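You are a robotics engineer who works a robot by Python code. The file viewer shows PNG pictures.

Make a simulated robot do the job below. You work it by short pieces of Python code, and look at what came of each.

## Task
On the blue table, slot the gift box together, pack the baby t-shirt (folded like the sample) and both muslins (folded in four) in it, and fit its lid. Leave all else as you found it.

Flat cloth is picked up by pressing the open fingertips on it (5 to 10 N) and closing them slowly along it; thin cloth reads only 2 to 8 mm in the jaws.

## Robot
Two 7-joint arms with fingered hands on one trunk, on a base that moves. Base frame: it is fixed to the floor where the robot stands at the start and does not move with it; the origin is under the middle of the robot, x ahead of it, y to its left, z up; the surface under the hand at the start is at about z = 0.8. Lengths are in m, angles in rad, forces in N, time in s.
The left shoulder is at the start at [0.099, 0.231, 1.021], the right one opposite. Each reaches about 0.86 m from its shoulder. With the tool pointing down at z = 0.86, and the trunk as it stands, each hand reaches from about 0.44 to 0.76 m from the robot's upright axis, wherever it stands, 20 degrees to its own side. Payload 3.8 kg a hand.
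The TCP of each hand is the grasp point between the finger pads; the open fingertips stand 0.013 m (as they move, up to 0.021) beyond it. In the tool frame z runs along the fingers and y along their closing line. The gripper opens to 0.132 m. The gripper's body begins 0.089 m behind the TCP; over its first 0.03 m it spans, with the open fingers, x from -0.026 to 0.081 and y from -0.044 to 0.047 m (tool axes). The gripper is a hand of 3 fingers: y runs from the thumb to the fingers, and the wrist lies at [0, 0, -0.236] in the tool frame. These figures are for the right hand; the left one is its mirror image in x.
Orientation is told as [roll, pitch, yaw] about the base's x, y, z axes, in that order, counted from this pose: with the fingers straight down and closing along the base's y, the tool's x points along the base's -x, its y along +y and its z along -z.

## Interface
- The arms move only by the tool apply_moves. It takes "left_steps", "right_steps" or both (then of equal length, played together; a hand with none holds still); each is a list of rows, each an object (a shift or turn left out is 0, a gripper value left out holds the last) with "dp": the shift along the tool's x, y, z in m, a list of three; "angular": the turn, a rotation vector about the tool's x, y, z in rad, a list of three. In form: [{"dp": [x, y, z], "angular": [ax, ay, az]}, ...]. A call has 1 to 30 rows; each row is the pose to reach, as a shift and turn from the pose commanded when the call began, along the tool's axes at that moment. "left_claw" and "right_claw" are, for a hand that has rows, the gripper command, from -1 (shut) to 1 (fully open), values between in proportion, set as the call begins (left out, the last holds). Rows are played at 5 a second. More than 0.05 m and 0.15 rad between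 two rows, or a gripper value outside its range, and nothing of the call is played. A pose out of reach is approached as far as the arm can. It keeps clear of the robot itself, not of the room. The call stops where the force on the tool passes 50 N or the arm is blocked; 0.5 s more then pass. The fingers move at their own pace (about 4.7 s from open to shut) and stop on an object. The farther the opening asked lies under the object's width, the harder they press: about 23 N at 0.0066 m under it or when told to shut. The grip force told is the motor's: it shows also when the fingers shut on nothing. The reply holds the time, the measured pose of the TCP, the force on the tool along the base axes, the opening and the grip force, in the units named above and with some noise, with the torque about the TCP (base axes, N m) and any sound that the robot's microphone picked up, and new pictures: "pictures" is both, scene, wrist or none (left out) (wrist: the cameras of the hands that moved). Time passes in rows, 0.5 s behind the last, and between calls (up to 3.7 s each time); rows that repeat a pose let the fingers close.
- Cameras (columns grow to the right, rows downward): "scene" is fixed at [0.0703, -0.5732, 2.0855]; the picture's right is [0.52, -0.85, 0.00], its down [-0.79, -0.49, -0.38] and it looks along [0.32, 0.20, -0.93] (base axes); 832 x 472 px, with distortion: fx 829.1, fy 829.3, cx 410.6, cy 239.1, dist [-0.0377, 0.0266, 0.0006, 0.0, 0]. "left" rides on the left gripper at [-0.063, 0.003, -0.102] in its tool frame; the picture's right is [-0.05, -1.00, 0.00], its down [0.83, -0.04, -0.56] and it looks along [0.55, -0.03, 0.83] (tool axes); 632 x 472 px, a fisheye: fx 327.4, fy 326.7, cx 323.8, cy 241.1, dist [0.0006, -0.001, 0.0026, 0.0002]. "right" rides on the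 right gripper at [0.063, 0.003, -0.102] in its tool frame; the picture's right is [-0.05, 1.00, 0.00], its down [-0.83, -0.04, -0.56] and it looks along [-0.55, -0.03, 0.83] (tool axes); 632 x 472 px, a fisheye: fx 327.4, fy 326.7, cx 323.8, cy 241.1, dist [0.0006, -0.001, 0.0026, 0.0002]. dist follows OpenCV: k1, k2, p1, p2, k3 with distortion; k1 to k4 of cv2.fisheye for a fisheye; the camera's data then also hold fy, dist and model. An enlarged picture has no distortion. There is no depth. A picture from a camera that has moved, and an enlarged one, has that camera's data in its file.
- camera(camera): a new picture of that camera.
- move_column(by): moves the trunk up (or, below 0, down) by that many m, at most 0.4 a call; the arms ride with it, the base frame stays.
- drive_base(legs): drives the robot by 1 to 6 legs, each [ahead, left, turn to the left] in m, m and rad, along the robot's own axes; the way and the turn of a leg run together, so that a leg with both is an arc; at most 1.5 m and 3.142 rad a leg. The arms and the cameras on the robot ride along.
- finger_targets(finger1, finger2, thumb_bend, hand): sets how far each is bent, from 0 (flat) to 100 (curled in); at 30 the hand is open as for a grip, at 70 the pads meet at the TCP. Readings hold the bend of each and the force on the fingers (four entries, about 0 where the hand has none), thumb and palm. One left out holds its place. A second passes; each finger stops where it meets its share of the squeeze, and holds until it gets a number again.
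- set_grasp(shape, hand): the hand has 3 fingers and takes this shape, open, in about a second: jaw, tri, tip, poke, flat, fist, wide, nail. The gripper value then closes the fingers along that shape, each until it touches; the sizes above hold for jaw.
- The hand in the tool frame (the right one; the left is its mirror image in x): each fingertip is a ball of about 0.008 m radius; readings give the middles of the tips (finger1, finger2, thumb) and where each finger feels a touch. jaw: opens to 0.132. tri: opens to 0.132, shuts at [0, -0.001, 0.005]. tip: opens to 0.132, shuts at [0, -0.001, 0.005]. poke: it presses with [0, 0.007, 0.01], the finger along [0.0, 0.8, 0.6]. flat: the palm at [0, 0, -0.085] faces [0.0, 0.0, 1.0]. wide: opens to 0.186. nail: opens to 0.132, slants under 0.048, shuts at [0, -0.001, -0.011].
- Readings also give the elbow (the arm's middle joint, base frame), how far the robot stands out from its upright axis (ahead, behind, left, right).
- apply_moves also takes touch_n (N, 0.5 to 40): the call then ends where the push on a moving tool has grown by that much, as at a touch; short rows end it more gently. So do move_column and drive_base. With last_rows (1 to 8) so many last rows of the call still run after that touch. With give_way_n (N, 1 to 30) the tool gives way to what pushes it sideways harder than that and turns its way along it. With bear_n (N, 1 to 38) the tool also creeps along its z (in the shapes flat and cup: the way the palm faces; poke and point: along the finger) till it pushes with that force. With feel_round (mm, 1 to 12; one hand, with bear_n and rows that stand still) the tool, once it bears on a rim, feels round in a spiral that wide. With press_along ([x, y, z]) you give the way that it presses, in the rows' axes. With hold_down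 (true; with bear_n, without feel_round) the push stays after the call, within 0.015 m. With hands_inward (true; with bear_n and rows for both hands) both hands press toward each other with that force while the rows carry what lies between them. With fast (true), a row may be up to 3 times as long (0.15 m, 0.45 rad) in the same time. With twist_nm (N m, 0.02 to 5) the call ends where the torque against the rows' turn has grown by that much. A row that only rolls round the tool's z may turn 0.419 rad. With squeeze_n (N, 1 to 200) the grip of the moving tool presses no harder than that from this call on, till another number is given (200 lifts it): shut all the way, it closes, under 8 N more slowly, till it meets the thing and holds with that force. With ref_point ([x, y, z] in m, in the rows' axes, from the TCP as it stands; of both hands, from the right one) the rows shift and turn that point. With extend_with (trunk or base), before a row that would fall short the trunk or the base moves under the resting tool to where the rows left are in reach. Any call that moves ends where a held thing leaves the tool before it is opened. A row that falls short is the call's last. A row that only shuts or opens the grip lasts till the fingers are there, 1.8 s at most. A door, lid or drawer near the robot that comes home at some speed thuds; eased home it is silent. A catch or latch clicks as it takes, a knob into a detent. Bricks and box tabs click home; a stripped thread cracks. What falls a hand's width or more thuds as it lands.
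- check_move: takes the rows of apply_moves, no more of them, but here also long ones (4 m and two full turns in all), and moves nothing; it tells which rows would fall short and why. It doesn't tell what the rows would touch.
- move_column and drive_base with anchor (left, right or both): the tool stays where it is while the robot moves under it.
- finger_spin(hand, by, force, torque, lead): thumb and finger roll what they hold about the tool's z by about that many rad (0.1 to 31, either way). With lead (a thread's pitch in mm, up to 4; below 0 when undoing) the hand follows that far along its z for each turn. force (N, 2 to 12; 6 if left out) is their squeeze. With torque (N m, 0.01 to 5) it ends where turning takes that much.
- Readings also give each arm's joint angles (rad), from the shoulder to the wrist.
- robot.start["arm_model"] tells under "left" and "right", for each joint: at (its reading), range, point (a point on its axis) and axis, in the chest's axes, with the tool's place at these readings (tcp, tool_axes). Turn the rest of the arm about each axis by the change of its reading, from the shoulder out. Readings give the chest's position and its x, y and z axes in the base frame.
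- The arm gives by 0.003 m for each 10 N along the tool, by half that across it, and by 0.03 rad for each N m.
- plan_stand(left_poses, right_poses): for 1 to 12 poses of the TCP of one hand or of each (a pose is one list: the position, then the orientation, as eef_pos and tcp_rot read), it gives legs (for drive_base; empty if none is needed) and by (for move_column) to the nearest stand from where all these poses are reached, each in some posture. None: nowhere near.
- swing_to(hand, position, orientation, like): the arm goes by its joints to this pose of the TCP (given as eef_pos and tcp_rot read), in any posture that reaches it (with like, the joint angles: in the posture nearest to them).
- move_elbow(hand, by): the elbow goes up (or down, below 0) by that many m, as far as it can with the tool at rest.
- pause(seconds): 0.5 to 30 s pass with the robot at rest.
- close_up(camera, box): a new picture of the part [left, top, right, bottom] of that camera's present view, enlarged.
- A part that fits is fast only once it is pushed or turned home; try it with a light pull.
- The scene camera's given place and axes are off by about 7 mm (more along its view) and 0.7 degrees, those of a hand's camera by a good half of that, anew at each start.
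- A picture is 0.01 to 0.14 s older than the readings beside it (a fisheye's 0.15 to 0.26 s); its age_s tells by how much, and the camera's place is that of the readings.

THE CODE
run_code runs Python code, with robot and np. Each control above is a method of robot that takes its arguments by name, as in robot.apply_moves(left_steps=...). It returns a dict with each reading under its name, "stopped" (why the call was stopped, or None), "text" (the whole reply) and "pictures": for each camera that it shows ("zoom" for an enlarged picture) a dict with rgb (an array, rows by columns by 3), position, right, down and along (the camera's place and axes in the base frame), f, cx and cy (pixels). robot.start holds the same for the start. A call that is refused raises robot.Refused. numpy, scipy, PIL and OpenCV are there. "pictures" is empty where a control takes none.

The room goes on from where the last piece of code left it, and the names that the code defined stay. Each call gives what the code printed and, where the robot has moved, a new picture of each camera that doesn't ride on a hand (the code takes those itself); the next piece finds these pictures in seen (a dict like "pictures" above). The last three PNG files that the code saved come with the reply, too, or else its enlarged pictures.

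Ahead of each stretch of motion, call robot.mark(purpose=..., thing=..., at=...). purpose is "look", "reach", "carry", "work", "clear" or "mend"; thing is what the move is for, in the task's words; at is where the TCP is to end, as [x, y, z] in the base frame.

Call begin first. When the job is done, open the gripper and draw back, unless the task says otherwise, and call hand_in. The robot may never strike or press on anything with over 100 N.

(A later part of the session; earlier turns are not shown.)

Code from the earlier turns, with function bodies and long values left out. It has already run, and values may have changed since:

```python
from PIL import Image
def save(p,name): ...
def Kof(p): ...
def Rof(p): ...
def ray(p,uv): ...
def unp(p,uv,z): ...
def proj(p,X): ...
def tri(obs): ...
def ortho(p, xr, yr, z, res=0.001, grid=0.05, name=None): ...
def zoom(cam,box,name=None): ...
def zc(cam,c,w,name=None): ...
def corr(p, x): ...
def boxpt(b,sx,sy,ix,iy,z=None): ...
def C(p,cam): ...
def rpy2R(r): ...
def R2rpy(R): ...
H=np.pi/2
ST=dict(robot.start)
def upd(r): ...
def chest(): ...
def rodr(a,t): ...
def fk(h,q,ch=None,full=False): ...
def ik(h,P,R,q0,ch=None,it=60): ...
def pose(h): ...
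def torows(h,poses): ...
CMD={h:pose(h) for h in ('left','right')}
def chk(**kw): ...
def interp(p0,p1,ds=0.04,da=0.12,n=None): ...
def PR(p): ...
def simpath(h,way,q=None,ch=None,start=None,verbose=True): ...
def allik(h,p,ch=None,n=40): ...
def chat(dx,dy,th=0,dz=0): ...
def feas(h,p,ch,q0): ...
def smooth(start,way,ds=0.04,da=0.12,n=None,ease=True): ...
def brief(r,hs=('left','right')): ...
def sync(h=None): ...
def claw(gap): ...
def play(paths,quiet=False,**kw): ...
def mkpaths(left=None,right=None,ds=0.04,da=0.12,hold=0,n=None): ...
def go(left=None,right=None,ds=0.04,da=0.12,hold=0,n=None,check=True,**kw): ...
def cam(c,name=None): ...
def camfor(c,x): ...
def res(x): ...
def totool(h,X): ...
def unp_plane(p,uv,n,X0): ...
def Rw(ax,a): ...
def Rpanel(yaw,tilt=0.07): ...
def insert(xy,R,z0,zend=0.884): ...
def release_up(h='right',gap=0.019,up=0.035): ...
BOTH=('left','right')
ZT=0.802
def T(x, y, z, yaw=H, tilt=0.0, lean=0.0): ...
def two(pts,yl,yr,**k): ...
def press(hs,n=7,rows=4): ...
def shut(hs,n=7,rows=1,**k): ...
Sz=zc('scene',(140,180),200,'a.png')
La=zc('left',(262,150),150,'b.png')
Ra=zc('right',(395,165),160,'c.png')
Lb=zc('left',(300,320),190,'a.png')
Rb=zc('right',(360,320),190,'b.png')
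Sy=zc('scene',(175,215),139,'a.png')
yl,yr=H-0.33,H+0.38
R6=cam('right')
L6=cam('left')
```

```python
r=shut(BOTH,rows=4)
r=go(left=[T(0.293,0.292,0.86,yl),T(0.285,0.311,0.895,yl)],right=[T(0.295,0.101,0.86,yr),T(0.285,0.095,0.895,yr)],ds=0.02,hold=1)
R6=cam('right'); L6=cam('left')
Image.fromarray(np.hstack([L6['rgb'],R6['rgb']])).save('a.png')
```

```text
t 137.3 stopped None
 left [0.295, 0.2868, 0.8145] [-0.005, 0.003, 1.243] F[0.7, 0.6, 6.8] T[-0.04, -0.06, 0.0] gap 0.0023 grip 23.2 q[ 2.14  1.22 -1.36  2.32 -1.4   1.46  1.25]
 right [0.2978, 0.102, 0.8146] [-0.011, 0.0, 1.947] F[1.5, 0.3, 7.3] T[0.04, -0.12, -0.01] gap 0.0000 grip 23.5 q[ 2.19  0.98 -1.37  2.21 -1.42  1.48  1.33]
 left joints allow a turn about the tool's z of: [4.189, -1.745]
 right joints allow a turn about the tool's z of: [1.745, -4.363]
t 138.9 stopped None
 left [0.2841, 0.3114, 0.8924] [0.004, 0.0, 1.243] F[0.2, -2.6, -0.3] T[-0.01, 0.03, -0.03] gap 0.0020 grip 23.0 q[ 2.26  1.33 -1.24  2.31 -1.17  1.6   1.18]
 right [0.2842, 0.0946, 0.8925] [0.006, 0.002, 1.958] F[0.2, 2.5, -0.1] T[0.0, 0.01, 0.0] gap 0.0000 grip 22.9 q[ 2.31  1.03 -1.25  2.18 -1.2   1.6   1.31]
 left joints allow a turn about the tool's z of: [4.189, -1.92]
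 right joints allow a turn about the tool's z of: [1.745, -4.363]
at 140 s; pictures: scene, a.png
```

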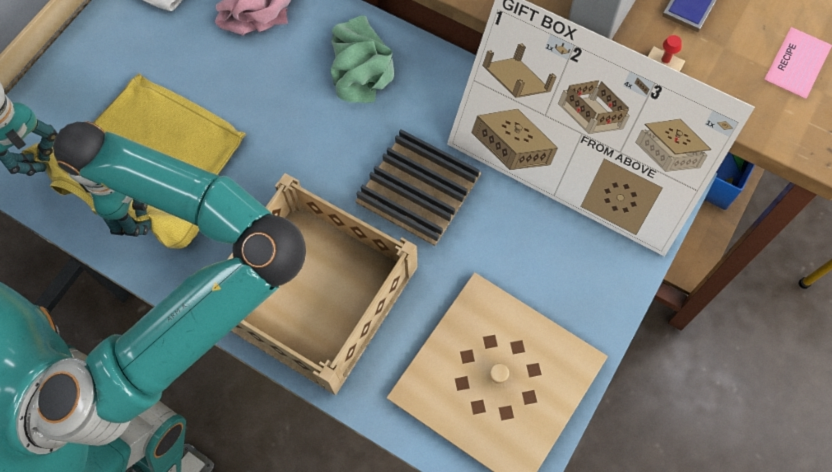

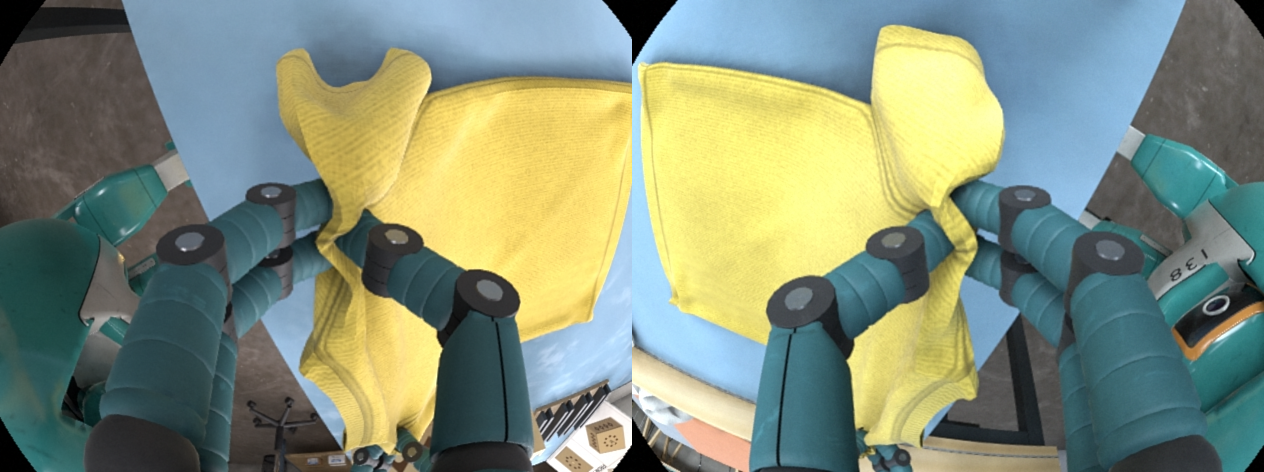

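```python
sync()
Lw=[T(0.262,0.310,0.862,yl,-0.08),T(0.244,0.309,0.833,yl,-0.15),T(0.24,0.309,0.821,yl,-0.17)]
Rw_=[T(0.262,0.096,0.862,yr,-0.08),T(0.244,0.097,0.833,yr,-0.15),T(0.24,0.097,0.821,yr,-0.17)]
r=go(left=Lw,right=Rw_,ds=0.018)
sync()
robot.mark(purpose='clear',thing='baby t-shirt',at=[0.30,0.05,0.95])
r=play({h:[CMD[h]]*4 for h in BOTH},left_claw=claw(0.03),right_claw=claw(0.03),quiet=True)
r=go(left=[T(0.236,0.309,0.86,yl,-0.17),T(0.27,0.33,0.93,yl+0.1,-0.05),T(0.33,0.35,0.96)],right=[T(0.236,0.097,0.86,yr,-0.17),T(0.28,0.07,0.93,yr-0.1,-0.05),T(0.40,0.04,0.96)],ds=0.035,hold=1)
R5=cam('right','a.png'); L5=cam('left','b.png')
a=ortho(C(L5,'left'),(0.16,0.60),(-0.03,0.45),ZT+0.008,res=0.0008,grid=0.05)
b=ortho(C(R5,'right'),(0.16,0.60),(-0.03,0.45),ZT+0.008,res=0.0008,grid=0.05)
Image.fromarray(np.hstack([a,b])).save('c.png')
```

```text
t 141.7 stopped None
 left [0.2406, 0.3092, 0.8205] [0.157, 0.056, 1.244] F[0.2, -1.4, 1.0] T[0.0, 0.03, -0.01] gap 0.0020 grip 23.0 q[ 2.12  1.3  -1.33  2.39 -1.22  1.48  1.22]
 right [0.2398, 0.0975, 0.8216] [0.163, -0.058, 1.944] F[0.1, 1.2, 0.4] T[0.04, -0.04, 0.0] gap 0.0000 grip 22.8 q[ 2.18  0.98 -1.34  2.26 -1.23  1.48  1.37]
 left joints allow a turn about the tool's z of: [4.363, -1.745]
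 right joints allow a turn about the tool's z of: [1.745, -4.363]
t 145.9 stopped None
 left [0.3305, 0.3502, 0.9599] [0.005, 0.0, 1.576] F[-0.2, -0.4, -0.3] T[0.07, -0.02, 0.0] gap 0.0300 grip 0.0 q[ 2.36  1.4  -1.22  2.06 -1.09  1.76  1.26]
 right [0.4002, 0.0383, 0.9588] [0.002, -0.002, 1.574] F[-0.4, 0.2, 0.2] T[-0.04, -0.07, 0.0] gap 0.0300 grip 0.0 q[ 2.36  1.12 -1.26  1.76 -1.19  1.77  1.22]
 left joints allow a turn about the tool's z of: [4.363, -1.745]
 right joints allow a turn about the tool's z of: [1.92, -4.189]
at 146 s; pictures: scene, a.png, b.png, c.png
```

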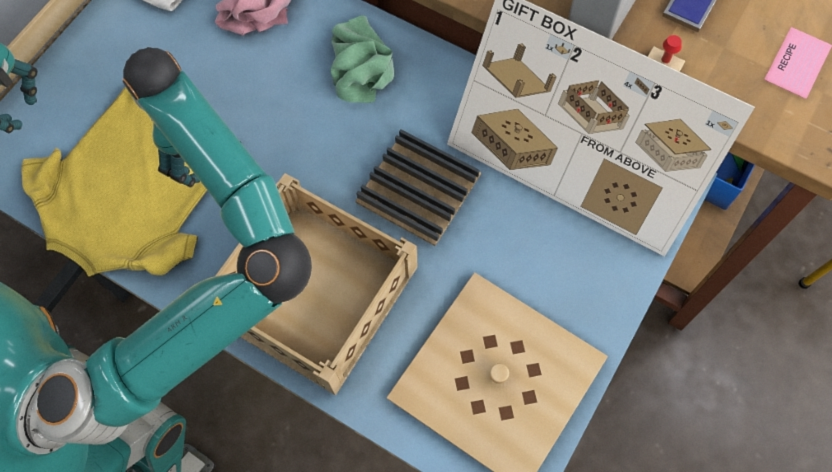

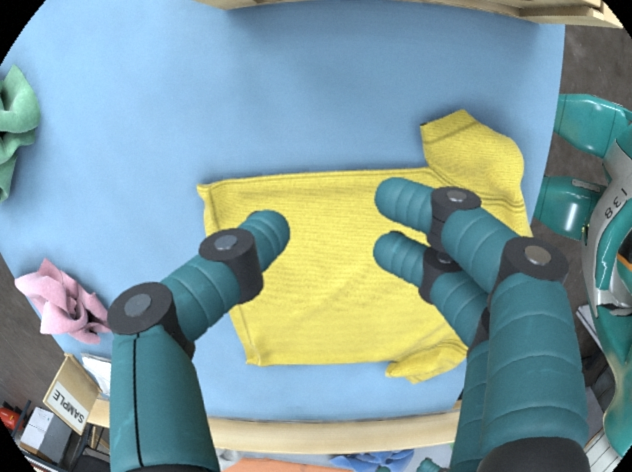

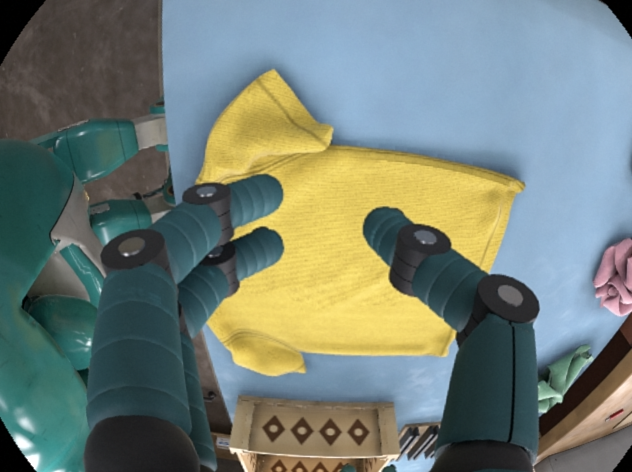

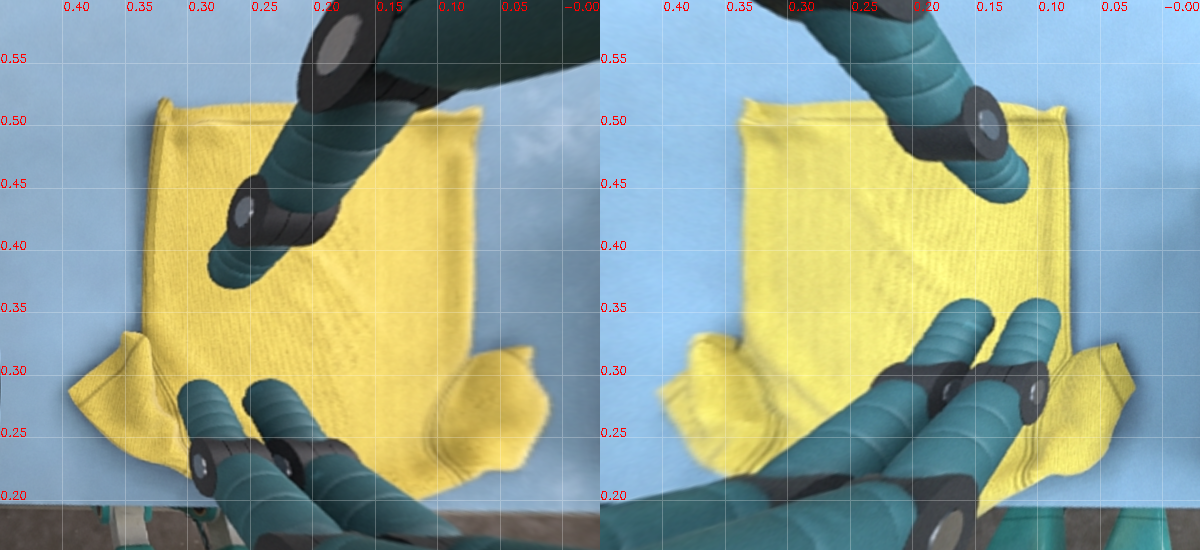

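```python
Sz=zc('scene',(165,250),139,'a.png'); Ra=zc('right',(465,150),130,'b.png'); La=zc('left',(270,120),150,'c.png')
def arc(p0,p1,h,yaw0,yaw1,lean1,n=6,tilt=0.0,zend=None):
    # half-ellipse from p0 to p1 (x,y,z) with height h
    out=[]
    for i in range(1,n+1):
        a=np.pi*i/n; s=(1-np.cos(a))/2
        p=np.array(p0)+(np.array(p1)-np.array(p0))*s; p[2]+=h*np.sin(a)
        out.append(T(*p,yaw0+(yaw1-yaw0)*s,tilt,lean1*i/n))
    return out
def segd(a,b,c,d):
    t=np.linspace(0,1,15)[:,None]; A=a+(b-a)*t; B=c+(d-c)*t
    return np.linalg.norm(A[:,None]-B[None],axis=2).min()
def both_sim(Lw,Rw2,verbose=True):
    ol=simpath('left',Lw,verbose=False); orr=simpath('right',Rw2,verbose=False)
    for (ql,el,_),(qr,er,_) in zip(ol,orr):
        Pl,Rl,pl,_=fk('left',ql,None,True); Pr,Rr,pr,_=fk('right',qr,None,True)
        sl=[(pl[3],pl[5]),(pl[5],Pl-Rl[:,2]*0.1)]; sr=[(pr[3],pr[5]),(pr[5],Pr-Rr[:,2]*0.1)]
        print('L',np.round(Pl,3),np.round(ql[[3,5,6]],2),'%.3f'%el,'R',np.round(Pr,3),np.round(qr[[3,5,6]],2),'%.3f'%er,'gap %.3f'%min(segd(*a,*b) for a in sl for b in sr))
    print(robot.check_move(left_steps=torows('left',Lw),right_steps=torows('right',Rw2))['text'].split('\n')[0][:400])
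sync()
cuff0=(0.302,0.042,0.815); cuff1=(0.30,0.232,0.832); hem0=(0.49,0.087,0.815); hem1=(0.49,0.185,0.828)
print('near=right, far=left')
Lw=[T(0.47,0.2,0.93,0.6),T(0.49,0.087,0.87,0),T(*hem0,0)]+arc(hem0,hem1,0.04,0,0,-0.6)
Rw_=[T(0.33,0.02,0.93,1.0),T(0.302,0.042,0.87,0.4),T(*cuff0,0.4)]+arc(cuff0,cuff1,0.09,0.4,-0.0,-0.3)
both_sim(Lw,Rw_)
print('near=left, far=right')
Rw_=[T(0.47,0.05,0.93,2.4),T(0.49,0.087,0.87,np.pi),T(*hem0,np.pi)]+arc(hem0,hem1,0.04,np.pi,np.pi,-0.4)
Lw=[T(0.29,0.2,0.93,1.0),T(0.302,0.042,0.87,0.4),T(*cuff0,0.4)]+arc(cuff0,cuff1,0.09,0.4,-0.4,-0.6)
both_sim(Lw,Rw_)
```

```text
near=right, far=left
L [0.47 0.2  0.93] [1.36 1.76 0.15] 0.000 R [0.33 0.02 0.93] [2.09 1.7  1.97] 0.000 gap 0.228
L [0.49  0.087 0.87 ] [ 0.98  1.71 -0.48] 0.000 R [0.302 0.042 0.87 ] [2.24 1.52 2.71] 0.000 gap 0.182
L [0.49  0.087 0.815] [ 1.03  1.66 -0.46] 0.000 R [0.302 0.042 0.815] [2.28 1.44 2.74] 0.000 gap 0.183
L [0.49  0.094 0.836] [ 1.14  1.64 -0.45] 0.000 R [0.302 0.055 0.861] [2.22 1.52 2.78] 0.000 gap 0.188
L [0.49  0.112 0.853] [ 1.25  1.61 -0.44] 0.000 R [0.301 0.09  0.897] [2.1  1.57 2.88] 0.000 gap 0.187
L [0.49  0.136 0.861] [ 1.36  1.58 -0.46] 0.000 R [0.301 0.137 0.914] [1.94 1.54 2.97] 0.000 gap 0.182
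L [0.49  0.161 0.859] [ 1.45  1.54 -0.49] 0.000 R [0.301 0.185 0.906] [1.79 1.39 2.97] 0.000 gap 0.175
L [0.49  0.178 0.847] [ 1.51  1.49 -0.55] 0.000 R [0.3   0.219 0.876] [1.66 1.29 2.97] 0.000 gap 0.167
L [0.49  0.185 0.828] [ 1.54  1.42 -0.61] 0.000 R [0.3   0.232 0.832] [1.6  1.22 2.97] 0.000 gap 0.162
every row is in reach
near=left, far=right
L [0.29 0.2  0.93] [2.06 1.7  1.14] 0.000 R [0.47 0.05 0.93] [1.49 1.77 0.23] 0.000 gap 0.234
L [0.302 0.042 0.87 ] [1.65 1.67 0.58] 0.000 R [0.49  0.087 0.87 ] [ 1.41  1.73 -0.5 ] 0.000 gap 0.130
L [0.302 0.042 0.815] [1.69 1.63 0.6 ] 0.000 R [0.49  0.087 0.815] [ 1.45  1.68 -0.49] 0.000 gap 0.132
L [0.302 0.055 0.861] [1.78 1.63 0.55] 0.000 R [0.49  0.094 0.836] [ 1.4   1.72 -0.47] 0.000 gap 0.140
L [0.301 0.09  0.897] [1.92 1.62 0.4 ] 0.000 R [0.49  0.111 0.853] [ 1.31  1.76 -0.47] 0.000 gap 0.150
L [0.301 0.137 0.914] [2.07 1.6  0.17] 0.000 R [0.49  0.136 0.861] [ 1.2   1.79 -0.47] 0.000 gap 0.162
L [0.3   0.185 0.906] [ 2.21  1.56 -0.12] 0.000 R [0.49  0.16  0.859] [ 1.06  1.81 -0.49] 0.000 gap 0.175
L [0.3   0.219 0.876] [ 2.3   1.48 -0.39] 0.000 R [0.49  0.178 0.847] [ 0.93  1.82 -0.52] 0.000 gap 0.188
L [0.3   0.232 0.832] [ 2.34  1.38 -0.58] 0.000 R [0.49  0.185 0.828] [ 0.83  1.83 -0.55] 0.000 gap 0.199
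every row is in reach
at 146 s; pictures: scene, a.png, b.png, c.png
```

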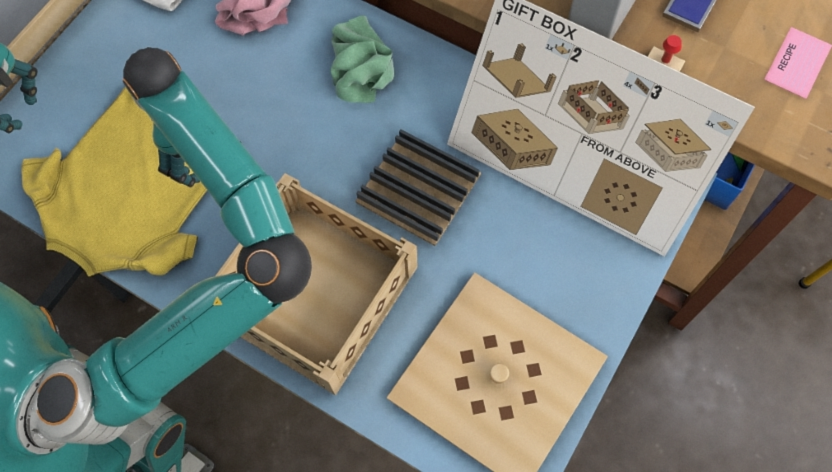

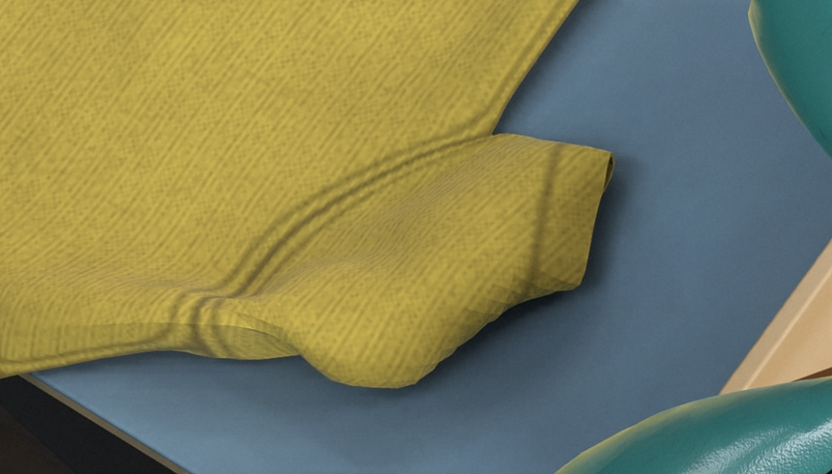

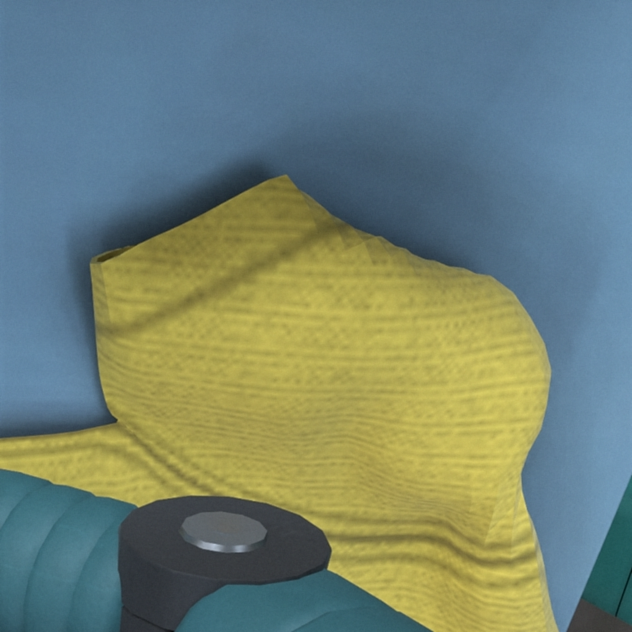

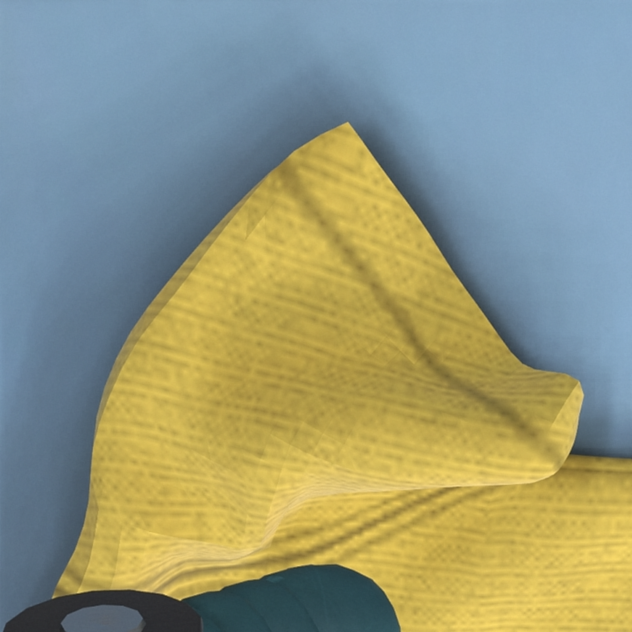

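```python
c1=tri([(C(Sz,'scene'),(612,153)),(C(Ra,'right'),(91,260))]); c2=tri([(C(Sz,'scene'),(582,288)),(C(Ra,'right'),(286,176))]); print(c1,c2)
m=(c1[0]+c2[0])/2; d=c1[0]-c2[0]; d[2]=0; d/=np.linalg.norm(d); nin=np.array([-d[1],d[0],0]); print(m,d,nin)
cc=m+nin*0.011; yc=np.pi+np.arctan2(d[1],d[0]); print(cc,yc)
Lw=[T(0.44,0.26,0.95,1.0),T(0.487,0.10,0.89,0.1),T(0.488,0.088,0.85,0),T(0.488,0.088,0.821,0)]
Rw_=[T(0.33,0.03,0.95,2.3),T(cc[0],cc[1],0.89,yc-0.1),T(cc[0],cc[1],0.85,yc),T(cc[0],cc[1],0.821,yc)]
both_sim(Lw,Rw_)
robot.mark(purpose='reach',thing='baby t-shirt',at=[float(cc[0]),float(cc[1]),0.815])
r=go(left=Lw,right=Rw_,ds=0.035,da=0.135)
sync(); press(BOTH)
R6=cam('right'); L6=cam('left')
Image.fromarray(np.hstack([L6['rgb'],R6['rgb']])).save('a.png')
```

```text
(array([0.326 , 0.036 , 0.8113]), [0.0004444969605277187, 0.0004444969605277923]) (array([0.2887, 0.0212, 0.8089]), [0.0016366488531085839, 0.0016366488531085414])
[0.3074 0.0286 0.8101] [0.9294 0.369  0.    ] [-0.369   0.9294  0.    ]
[0.3033 0.0388 0.8101] 3.519543935481859
L [0.44 0.26 0.95] [1.58 1.77 0.58] 0.000 R [0.33 0.03 0.95] [2.05 1.76 0.7 ] 0.000 gap 0.255
L [0.487 0.1   0.89 ] [ 1.03  1.73 -0.37] 0.000 R [0.303 0.039 0.89 ] [ 2.21  1.73 -0.27] 0.000 gap 0.188
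L [0.488 0.088 0.85 ] [ 1.02  1.7  -0.46] 0.000 R [0.303 0.039 0.85 ] [ 2.26  1.7  -0.36] 0.000 gap 0.183
L [0.488 0.088 0.821] [ 1.05  1.67 -0.45] 0.000 R [0.303 0.039 0.821] [ 2.27  1.68 -0.35] 0.000 gap 0.183
every row is in reach
t 149.8 stopped None
 left [0.4866, 0.0872, 0.8206] [0.004, 0.0, 0.0] F[0.1, -0.1, -0.1] T[0.03, 0.02, 0.0] gap 0.0300 grip 0.2 q[ 2.22  0.41 -1.33  1.05 -1.5   1.62 -0.45]
 right [0.3039, 0.0401, 0.8208] [0.002, 0.002, -2.772] F[-0.1, 0.0, 0.4] T[-0.01, -0.03, 0.0] gap 0.0300 grip 0.1 q[ 1.98  1.15 -1.14  2.27 -1.43  1.62 -0.35]
 left joints allow a turn about the tool's z of: [2.443, -3.491]
 right joints allow a turn about the tool's z of: [3.316, -2.618]
t 150.8 stopped None
 left [0.4867, 0.0881, 0.8163] [0.007, -0.004, 0.002] F[0.1, 0.4, 7.2] T[0.2, 0.05, 0.0] gap 0.0300 grip 0.0 q[ 2.21  0.41 -1.33  1.05 -1.5   1.61 -0.45]
 right [0.3031, 0.0409, 0.8156] [0.0, 0.003, -2.772] F[-0.1, 0.2, 5.4] T[0.1, 0.03, 0.0] gap 0.0304 grip 0.0 q[ 1.96  1.15 -1.14  2.28 -1.44  1.62 -0.35]
 left joints allow a turn about the tool's z of: [2.443, -3.491]
 right joints allow a turn about the tool's z of: [3.316, -2.618]
at 151 s; pictures: scene, a.png
```

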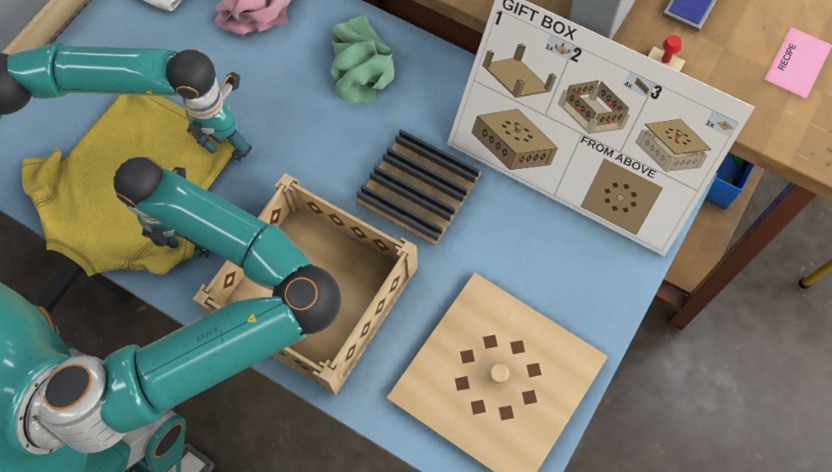

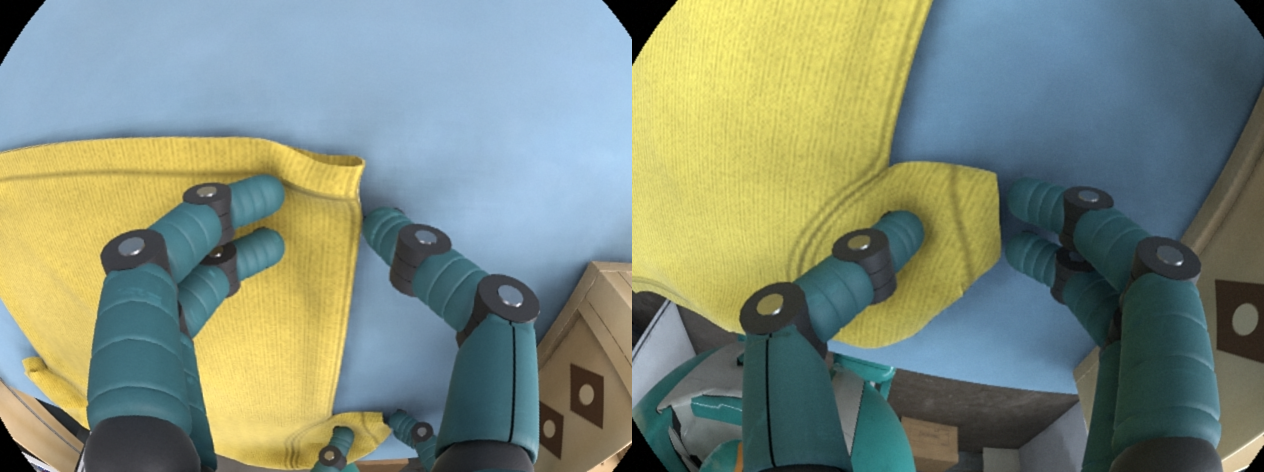

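```python
r=shut(BOTH,rows=4)
R6=cam('right'); L6=cam('left')
hem0=(0.4875,0.088,0.817); hem1=(0.4875,0.176,0.826); cuff0=(0.303,0.041,0.817); cuff1=(0.301,0.224,0.828)
Lw=arc(hem0,hem1,0.036,0,0,-0.7,n=10)
Rw_=arc(cuff0,cuff1,0.085,yc,np.pi-0.38,-0.55,n=10)
both_sim(Lw,Rw_)
robot.mark(purpose='work',thing='baby t-shirt',at=list(cuff1))
CMD['left']=(CMD['left'][0]-[0,0,0.002],CMD['left'][1]); CMD['right']=(CMD['right'][0]-[0,0,0.002],CMD['right'][1])
r=play({'left':Lw+Lw[-1:],'right':Rw_+Rw_[-1:]})
R5=cam('right'); L5=cam('left')
Image.fromarray(np.vstack([np.hstack([L6['rgb'],R6['rgb']]),np.hstack([L5['rgb'],R5['rgb']])])).save('a.png')
Sz=zc('scene',(140,180),280,'b.png')
```

```text
t 153.6 stopped None
 left [0.4865, 0.0877, 0.8165] [0.004, -0.005, 0.002] F[0.4, 0.2, 7.0] T[0.09, -0.05, 0.01] gap 0.0000 grip 22.9 q[ 2.21  0.41 -1.33  1.06 -1.5   1.61 -0.44]
 right [0.3032, 0.041, 0.8149] [-0.004, 0.005, -2.772] F[-0.8, 1.3, 7.1] T[0.07, -0.01, 0.0] gap 0.0000 grip 22.6 q[ 1.96  1.15 -1.14  2.28 -1.45  1.61 -0.35]
 left joints allow a turn about the tool's z of: [2.443, -3.491]
 right joints allow a turn about the tool's z of: [3.316, -2.618]
L [0.487 0.09  0.828] [ 1.11  1.59 -0.44] 0.000 R [0.303 0.045 0.844] [ 2.24  1.67 -0.32] 0.000 gap 0.184
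L [0.487 0.096 0.839] [ 1.18  1.56 -0.44] 0.000 R [0.303 0.058 0.868] [ 2.17  1.71 -0.24] 0.000 gap 0.184
L [0.487 0.106 0.848] [ 1.26  1.54 -0.44] 0.000 R [0.303 0.079 0.888] [ 2.09  1.74 -0.13] 0.000 gap 0.182
L [0.487 0.118 0.854] [ 1.33  1.51 -0.45] 0.000 R [0.302 0.104 0.902] [ 2.    1.77 -0.  ] 0.000 gap 0.179
L [0.487 0.132 0.857] [ 1.39  1.48 -0.46] 0.000 R [0.302 0.132 0.907] [1.89 1.79 0.12] 0.000 gap 0.174
L [0.487 0.146 0.857] [ 1.45  1.44 -0.49] 0.000 R [0.302 0.161 0.905] [1.78 1.8  0.24] 0.000 gap 0.168
L [0.487 0.158 0.853] [ 1.49  1.4  -0.52] 0.000 R [0.301 0.186 0.894] [1.67 1.81 0.34] 0.000 gap 0.161
L [0.487 0.168 0.846] [ 1.53  1.35 -0.56] 0.000 R [0.301 0.207 0.877] [1.56 1.82 0.41] 0.000 gap 0.152
L [0.487 0.174 0.837] [ 1.55  1.3  -0.61] 0.000 R [0.301 0.22  0.854] [1.48 1.82 0.45] 0.000 gap 0.144
L [0.487 0.176 0.826] [ 1.56  1.25 -0.66] 0.000 R [0.301 0.224 0.828] [1.42 1.82 0.45] 0.000 gap 0.136
every row is in reach
t 156.3 stopped None
 left [0.4882, 0.1754, 0.824] [-0.707, 0.003, -0.005] F[0.1, -0.3, 0.3] T[0.05, 0.05, -0.03] gap 0.0000 grip 23.0 q[ 1.75  0.97 -0.97  1.56 -1.28  1.16 -0.69]
 right [0.3012, 0.2234, 0.8268] [0.519, 0.199, 2.819] F[0.0, 0.1, 0.6] T[0.02, -0.02, 0.0] gap 0.0000 grip 22.7 q[ 2.53  0.21 -1.69  1.43 -1.12  1.78  0.44]
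 left joints allow a turn about the tool's z of: [2.269, -4.712]
 right joints allow a turn about the tool's z of: [2.793, -3.491]
at 156 s; pictures: scene, a.png, b.png
```

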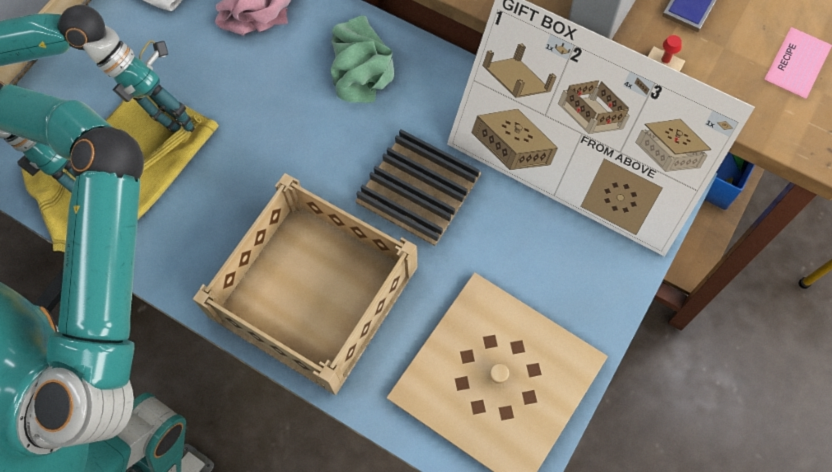

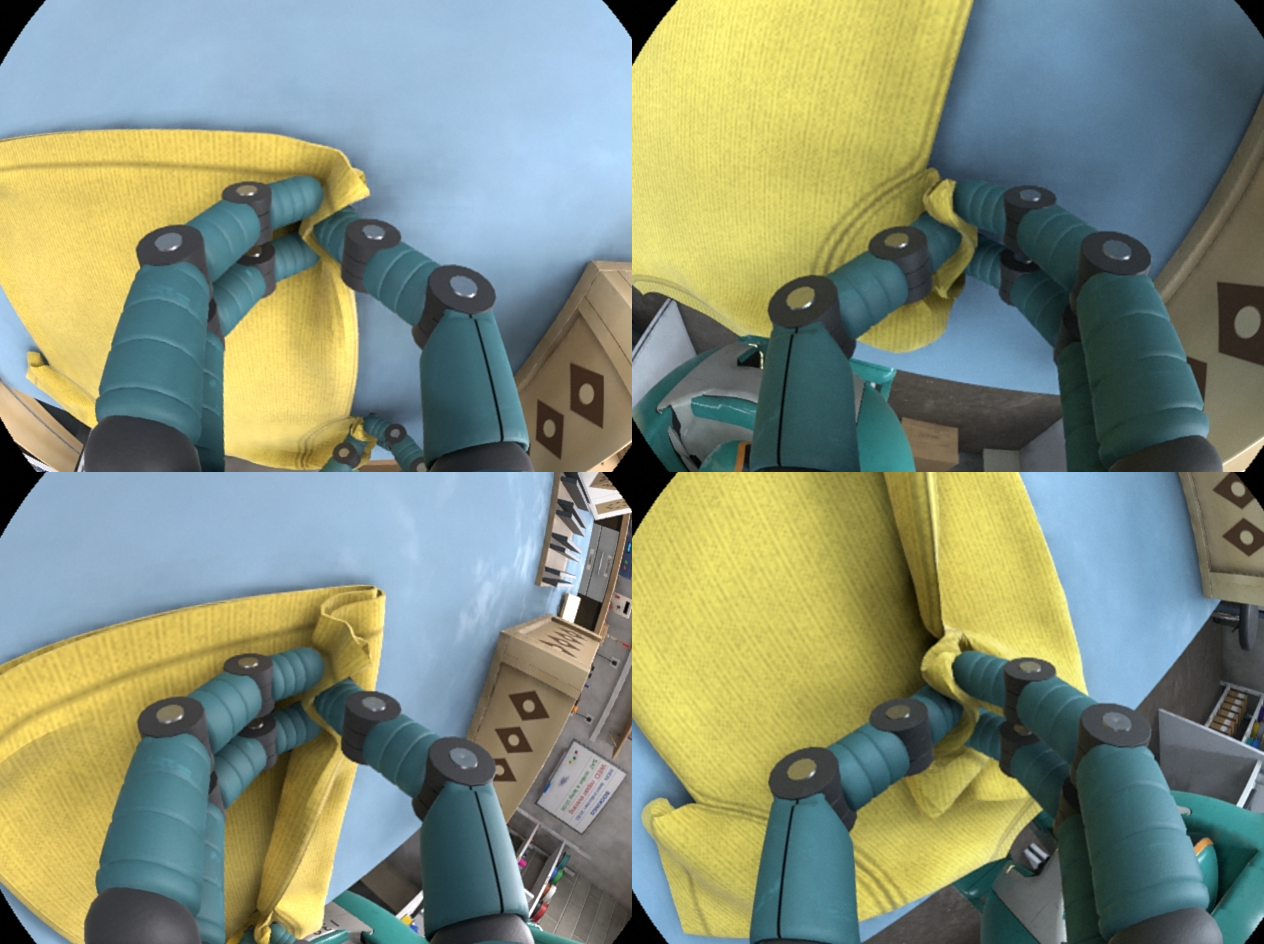

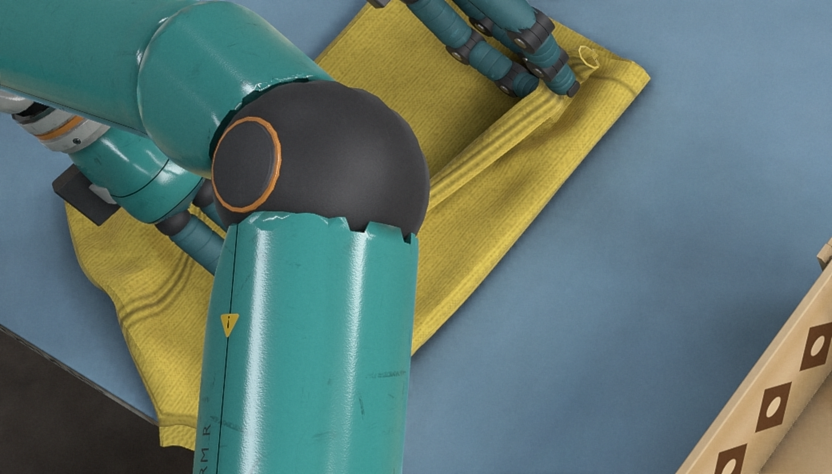

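```python
q=C(Sz,'scene')
print('fold',unp(q,[(650,78),(530,215),(412,355)],ZT+0.008))
print('neck',unp(q,[(160,445)],ZT+0.004),'left tip',unp(q,[(68,205)],ZT+0.006))
print('seam',unp(q,[(545,110),(430,200)],ZT+0.018))
print(ST['t'],pose('left')[0],pose('right')[0])
a=ortho(C(L5,'left'),(0.16,0.60),(0.05,0.45),ZT+0.008,res=0.0008,grid=0.05)
b=ortho(C(R5,'right'),(0.16,0.60),(0.05,0.45),ZT+0.008,res=0.0008,grid=0.05)
Image.fromarray(np.hstack([a,b])).save('c.png')
```

```text
fold [[0.5191 0.1315 0.81  ]
 [0.4069 0.1387 0.81  ]
 [0.2988 0.1433 0.81  ]]
neck [[0.1806 0.2369 0.806 ]] left tip [[0.2723 0.3855 0.808 ]]
seam [[0.4657 0.1681 0.82  ]
 [0.3822 0.1908 0.82  ]]
156.3 [0.4882 0.1754 0.824 ] [0.3012 0.2234 0.8268]
at 156 s; pictures: c.png
```

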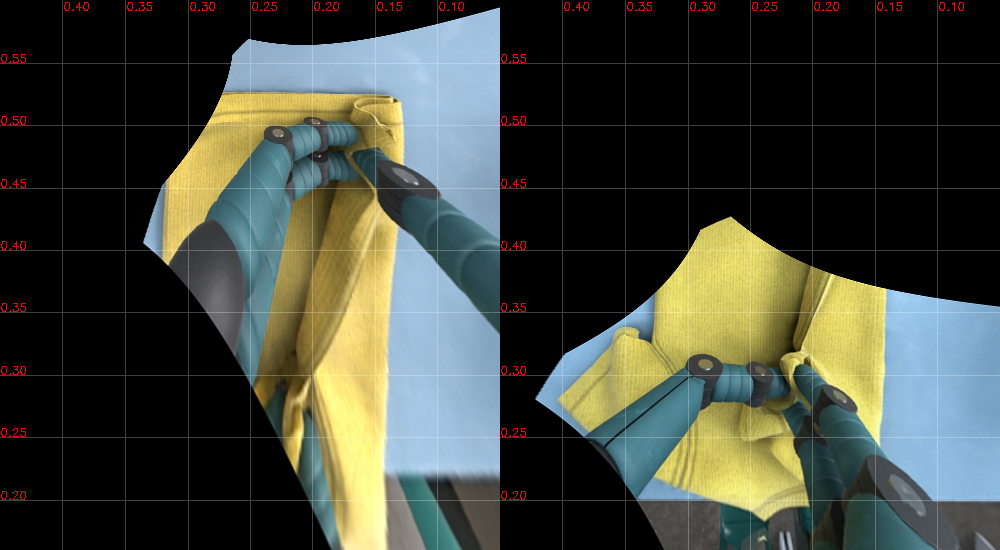

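```python
sync()
robot.mark(purpose='clear',thing='baby t-shirt',at=[0.30,0.33,0.90])
Pl,Rl=CMD['left']; Pr,Rr=CMD['right']
r=play({'left':[(Pl+[0,0,0.002*i],Rl) for i in (1,2,3)],'right':[(Pr+[0,0,0.0013*i],Rr) for i in (1,2,3)]},left_claw=claw(0.026),right_claw=claw(0.026),quiet=True)
Lw=[T(0.488,0.198,0.825,0,0,-0.35),T(0.488,0.228,0.828,0,0,-0.1),T(0.49,0.28,0.88,0,0,0),T(0.49,0.325,0.91,0,0,0)]
Rw_=[T(0.301,0.245,0.828,np.pi-0.38,0,-0.3),T(0.301,0.27,0.834,np.pi-0.38,0,-0.1),T(0.295,0.315,0.885,np.pi-0.45,0,0),T(0.29,0.35,0.91,np.pi-0.5,0,0)]
both_sim(Lw,Rw_)
r=go(left=Lw,right=Rw_,ds=0.025,hold=1)
R5=cam('right','a.png'); L5=cam('left','b.png')
a=ortho(C(L5,'left'),(0.16,0.60),(0.05,0.45),ZT+0.008,res=0.0008,grid=0.05)
b=ortho(C(R5,'right'),(0.16,0.60),(0.05,0.45),ZT+0.008,res=0.0008,grid=0.05)
Image.fromarray(np.hstack([a,b])).save('c.png')
```

```text
L [0.488 0.198 0.825] [ 1.52  1.38 -0.54] 0.000 R [0.301 0.245 0.828] [1.56 1.68 0.51] 0.000 gap 0.132
L [0.488 0.228 0.828] [ 1.48  1.53 -0.51] 0.000 R [0.301 0.27  0.834] [1.63 1.6  0.55] 0.000 gap 0.131
L [0.49 0.28 0.88] [ 1.46  1.65 -0.57] 0.000 R [0.295 0.315 0.885] [1.52 1.6  0.6 ] 0.000 gap 0.131
L [0.49  0.325 0.91 ] [ 1.47  1.69 -0.66] 0.000 R [0.29 0.35 0.91] [1.35 1.64 0.61] 0.000 gap 0.129
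every row is in reach
t 160.3 stopped None
 left [0.4906, 0.3249, 0.911] [0.005, 0.002, -0.004] F[0.0, -0.4, -0.3] T[0.07, 0.01, 0.0] gap 0.0271 grip 0.1 q[ 2.17  1.04 -1.18  1.46 -1.42  1.8  -0.64]
 right [0.2899, 0.3493, 0.91] [0.003, -0.002, 2.637] F[-0.2, -0.2, 0.4] T[0.03, -0.04, -0.01] gap 0.0277 grip 0.2 q[ 2.62  0.26 -1.45  1.35 -1.1   1.51  0.56]
 left joints allow a turn about the tool's z of: [2.269, -3.665]
 right joints allow a turn about the tool's z of: [2.618, -3.665]
at 160 s; pictures: scene, a.png, b.png, c.png
```

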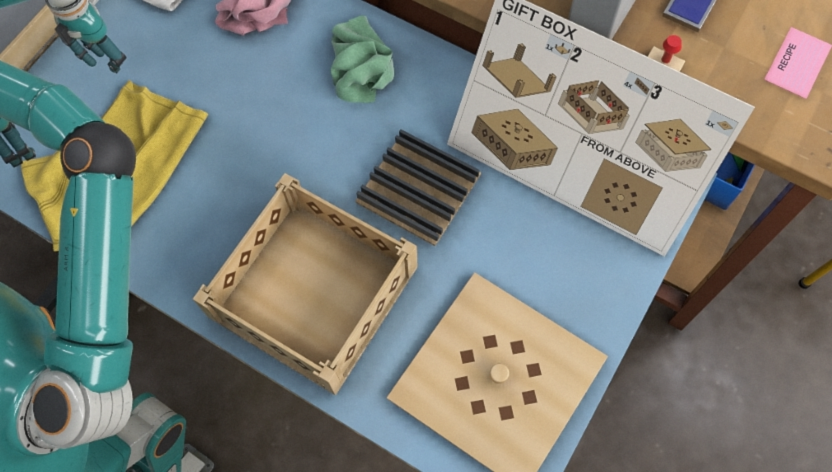

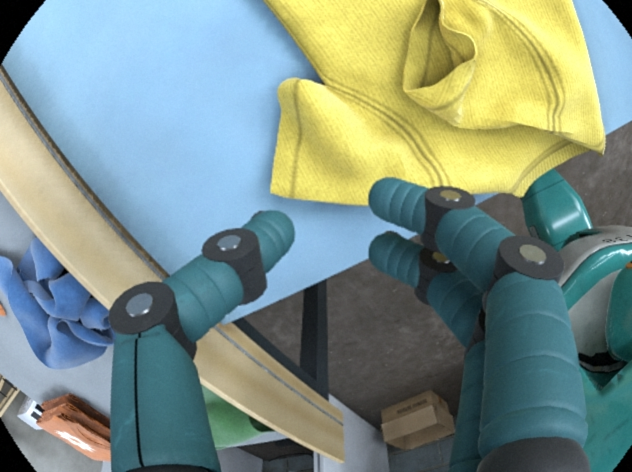

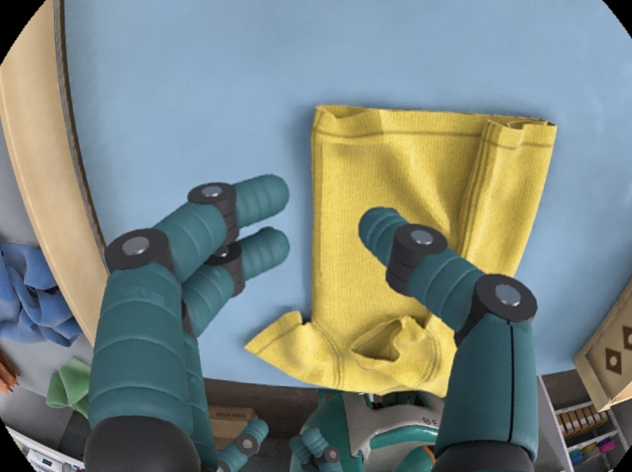

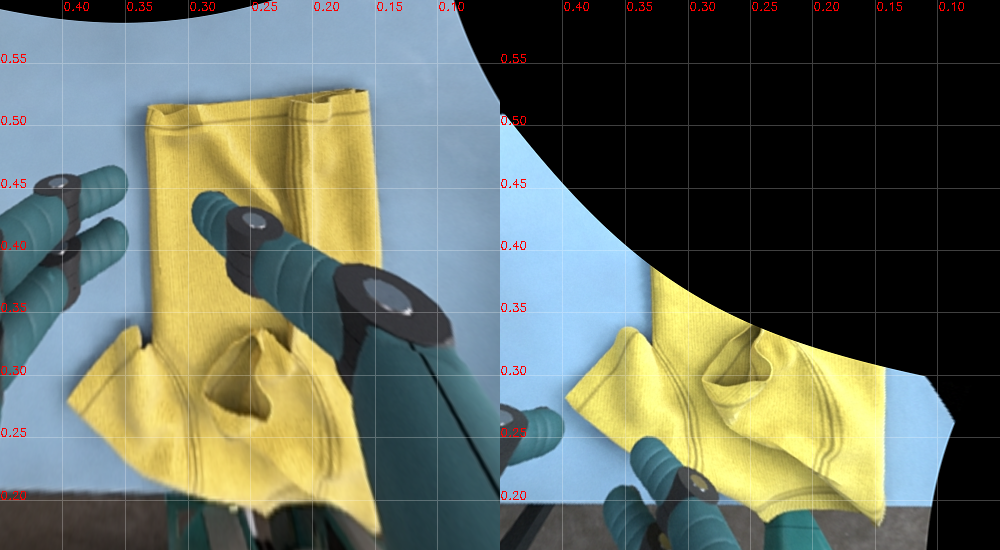

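```python
sync()
yc=2.5
Lw=[T(0.488,0.318,0.86,0),T(0.488,0.317,0.821,0)]
Rw_=[T(0.29,0.369,0.86,yc),T(0.29,0.370,0.821,yc)]
hem0=(0.488,0.317,0.817); hem1=(0.49,0.243,0.828); cuff0=(0.29,0.37,0.817); cuff1=(0.292,0.2,0.836)
La_=arc(hem0,hem1,0.032,0,0,0.85,n=10); Ra_=arc(cuff0,cuff1,0.075,yc,np.pi+0.45,0.7,n=10)
both_sim(Lw+La_,Rw_+Ra_)
robot.mark(purpose='reach',thing='baby t-shirt',at=[0.29,0.37,0.815])
r=go(left=Lw,right=Rw_,ds=0.03,left_claw=claw(0.03),right_claw=claw(0.03))
sync(); press(BOTH)
R6=cam('right'); L6=cam('left')
Image.fromarray(np.hstack([L6['rgb'],R6['rgb']])).save('a.png')
```

```text
L [0.488 0.318 0.86 ] [ 1.53  1.76 -0.6 ] 0.000 R [0.29  0.369 0.86 ] [1.32 1.42 0.7 ] 0.000 gap 0.119
L [0.488 0.317 0.821] [ 1.55  1.73 -0.59] 0.000 R [0.29  0.37  0.821] [1.34 1.35 0.72] 0.000 gap 0.119
L [0.488 0.315 0.827] [ 1.53  1.76 -0.57] 0.000 R [0.29  0.366 0.841] [1.43 1.31 0.72] 0.000 gap 0.122
L [0.488 0.31  0.837] [ 1.5   1.79 -0.54] 0.000 R [0.29  0.354 0.863] [1.54 1.28 0.67] 0.000 gap 0.127
L [0.488 0.302 0.845] [ 1.45  1.82 -0.52] 0.000 R [0.29  0.335 0.882] [1.66 1.24 0.57] 0.000 gap 0.132
L [0.489 0.291 0.851] [ 1.4   1.85 -0.51] 0.000 R [0.291 0.311 0.895] [1.79 1.19 0.44] 0.000 gap 0.137
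L [0.489 0.28  0.855] [ 1.34  1.87 -0.5 ] 0.000 R [0.291 0.285 0.901] [1.92 1.14 0.28] 0.000 gap 0.142
L [0.489 0.269 0.855] [ 1.26  1.89 -0.5 ] 0.000 R [0.291 0.259 0.901] [2.03 1.07 0.1 ] 0.000 gap 0.147
L [0.49  0.258 0.852] [ 1.18  1.91 -0.51] 0.000 R [0.292 0.235 0.893] [ 2.14  0.99 -0.07] 0.000 gap 0.150
L [0.49  0.25  0.846] [ 1.1   1.93 -0.53] 0.000 R [0.292 0.216 0.878] [ 2.22  0.89 -0.21] 0.000 gap 0.153
L [0.49  0.245 0.838] [ 1.02  1.95 -0.55] 0.000 R [0.292 0.204 0.859] [ 2.29  0.79 -0.31] 0.000 gap 0.154
L [0.49  0.243 0.828] [ 0.94  1.97 -0.57] 0.000 R [0.292 0.2   0.836] [ 2.32  0.68 -0.35] 0.000 gap 0.154
every row is in reach
t 161.7 stopped None
 left [0.4874, 0.3168, 0.8208] [0.0, -0.003, -0.002] F[-0.1, 0.0, -0.1] T[0.01, -0.02, 0.0] gap 0.0307 grip 0.1 q[ 2.02  1.04 -1.24  1.56 -1.5   1.63 -0.59]
 right [0.2903, 0.37, 0.8207] [-0.002, 0.0, 2.505] F[-0.1, -0.1, 0.4] T[0.0, -0.02, 0.0] gap 0.0307 grip 0.1 q[ 2.51  0.16 -1.56  1.34 -1.2   1.36  0.72]
 left joints allow a turn about the tool's z of: [2.269, -3.491]
 right joints allow a turn about the tool's z of: [2.618, -3.665]
t 163.1 stopped None
 left [0.4876, 0.3159, 0.8161] [-0.007, -0.007, -0.002] F[0.2, -0.1, 6.7] T[-0.16, 0.03, 0.0] gap 0.0304 grip 0.1 q[ 2.01  1.04 -1.23  1.56 -1.5   1.62 -0.59]
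 right [0.2897, 0.3705, 0.8152] [0.0, 0.0, 2.505] F[-0.1, -0.8, 7.6] T[-0.11, 0.09, 0.0] gap 0.0310 grip 0.0 q[ 2.5   0.16 -1.56  1.34 -1.2   1.35  0.72]
 left joints allow a turn about the tool's z of: [2.269, -3.491]
 right joints allow a turn about the tool's z of: [2.618, -3.665]
at 163 s; pictures: scene, a.png
```

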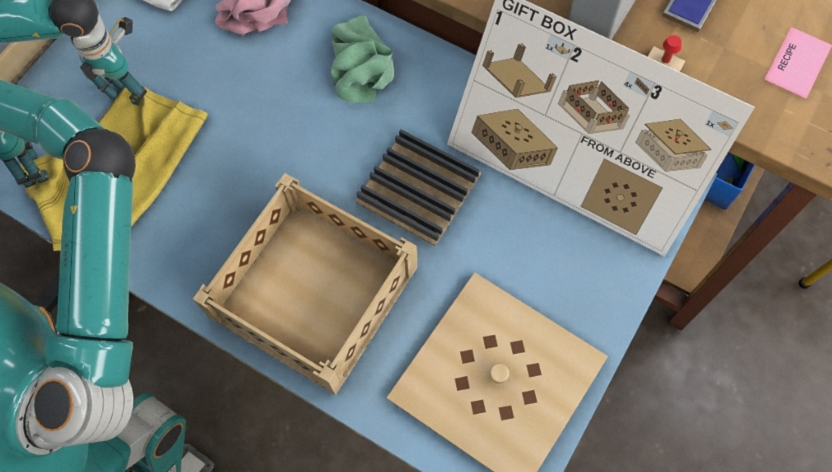

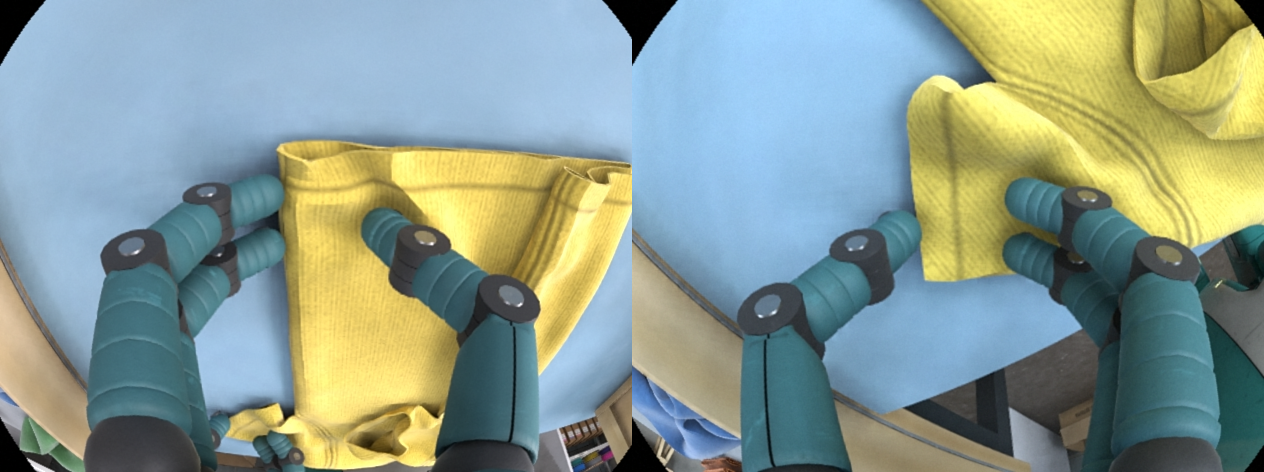

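```python
r=shut(BOTH,rows=4)
R6=cam('right'); L6=cam('left')
robot.mark(purpose='work',thing='baby t-shirt',at=list(cuff1))
for h in BOTH: CMD[h]=(CMD[h][0]-[0,0,0.002],CMD[h][1])
r=play({'left':La_+La_[-1:],'right':Ra_+Ra_[-1:]})
R5=cam('right'); L5=cam('left')
Image.fromarray(np.vstack([np.hstack([L6['rgb'],R6['rgb']]),np.hstack([L5['rgb'],R5['rgb']])])).save('a.png')
Sz=zc('scene',(140,180),280,'b.png')
a=ortho(C(L5,'left'),(0.16,0.60),(0.05,0.45),ZT+0.008,res=0.0008,grid=0.05)
b=ortho(C(R5,'right'),(0.16,0.60),(0.05,0.45),ZT+0.008,res=0.0008,grid=0.05)
Image.fromarray(np.hstack([a,b])).save('c.png')
```

```text
t 165.9 stopped None
 left [0.4877, 0.3158, 0.816] [-0.005, -0.007, -0.003] F[-0.3, -1.4, 6.9] T[-0.07, 0.03, 0.0] gap 0.0000 grip 22.9 q[ 2.01  1.04 -1.23  1.56 -1.51  1.62 -0.59]
 right [0.2892, 0.3707, 0.8162] [-0.003, 0.001, 2.503] F[-0.5, -0.5, 6.1] T[-0.06, -0.07, -0.02] gap 0.0000 grip 22.6 q[ 2.5   0.16 -1.56  1.34 -1.21  1.35  0.73]
 left joints allow a turn about the tool's z of: [2.269, -3.491]
 right joints allow a turn about the tool's z of: [2.618, -3.665]
Traceback (most recent call last):
  File "code76", line 6, in <module>
    r=play({'left':La_+La_[-1:],'right':Ra_+Ra_[-1:]})
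  File "code16", line 36, in play
    r=upd(robot.apply_moves(**a,**kw))
          ~~~~~~~~~~~~~~~~~^^^^^^^^^^
Refused: row 4 steps farther than a row can; nothing moved
at 166 s; pictures: scene
```

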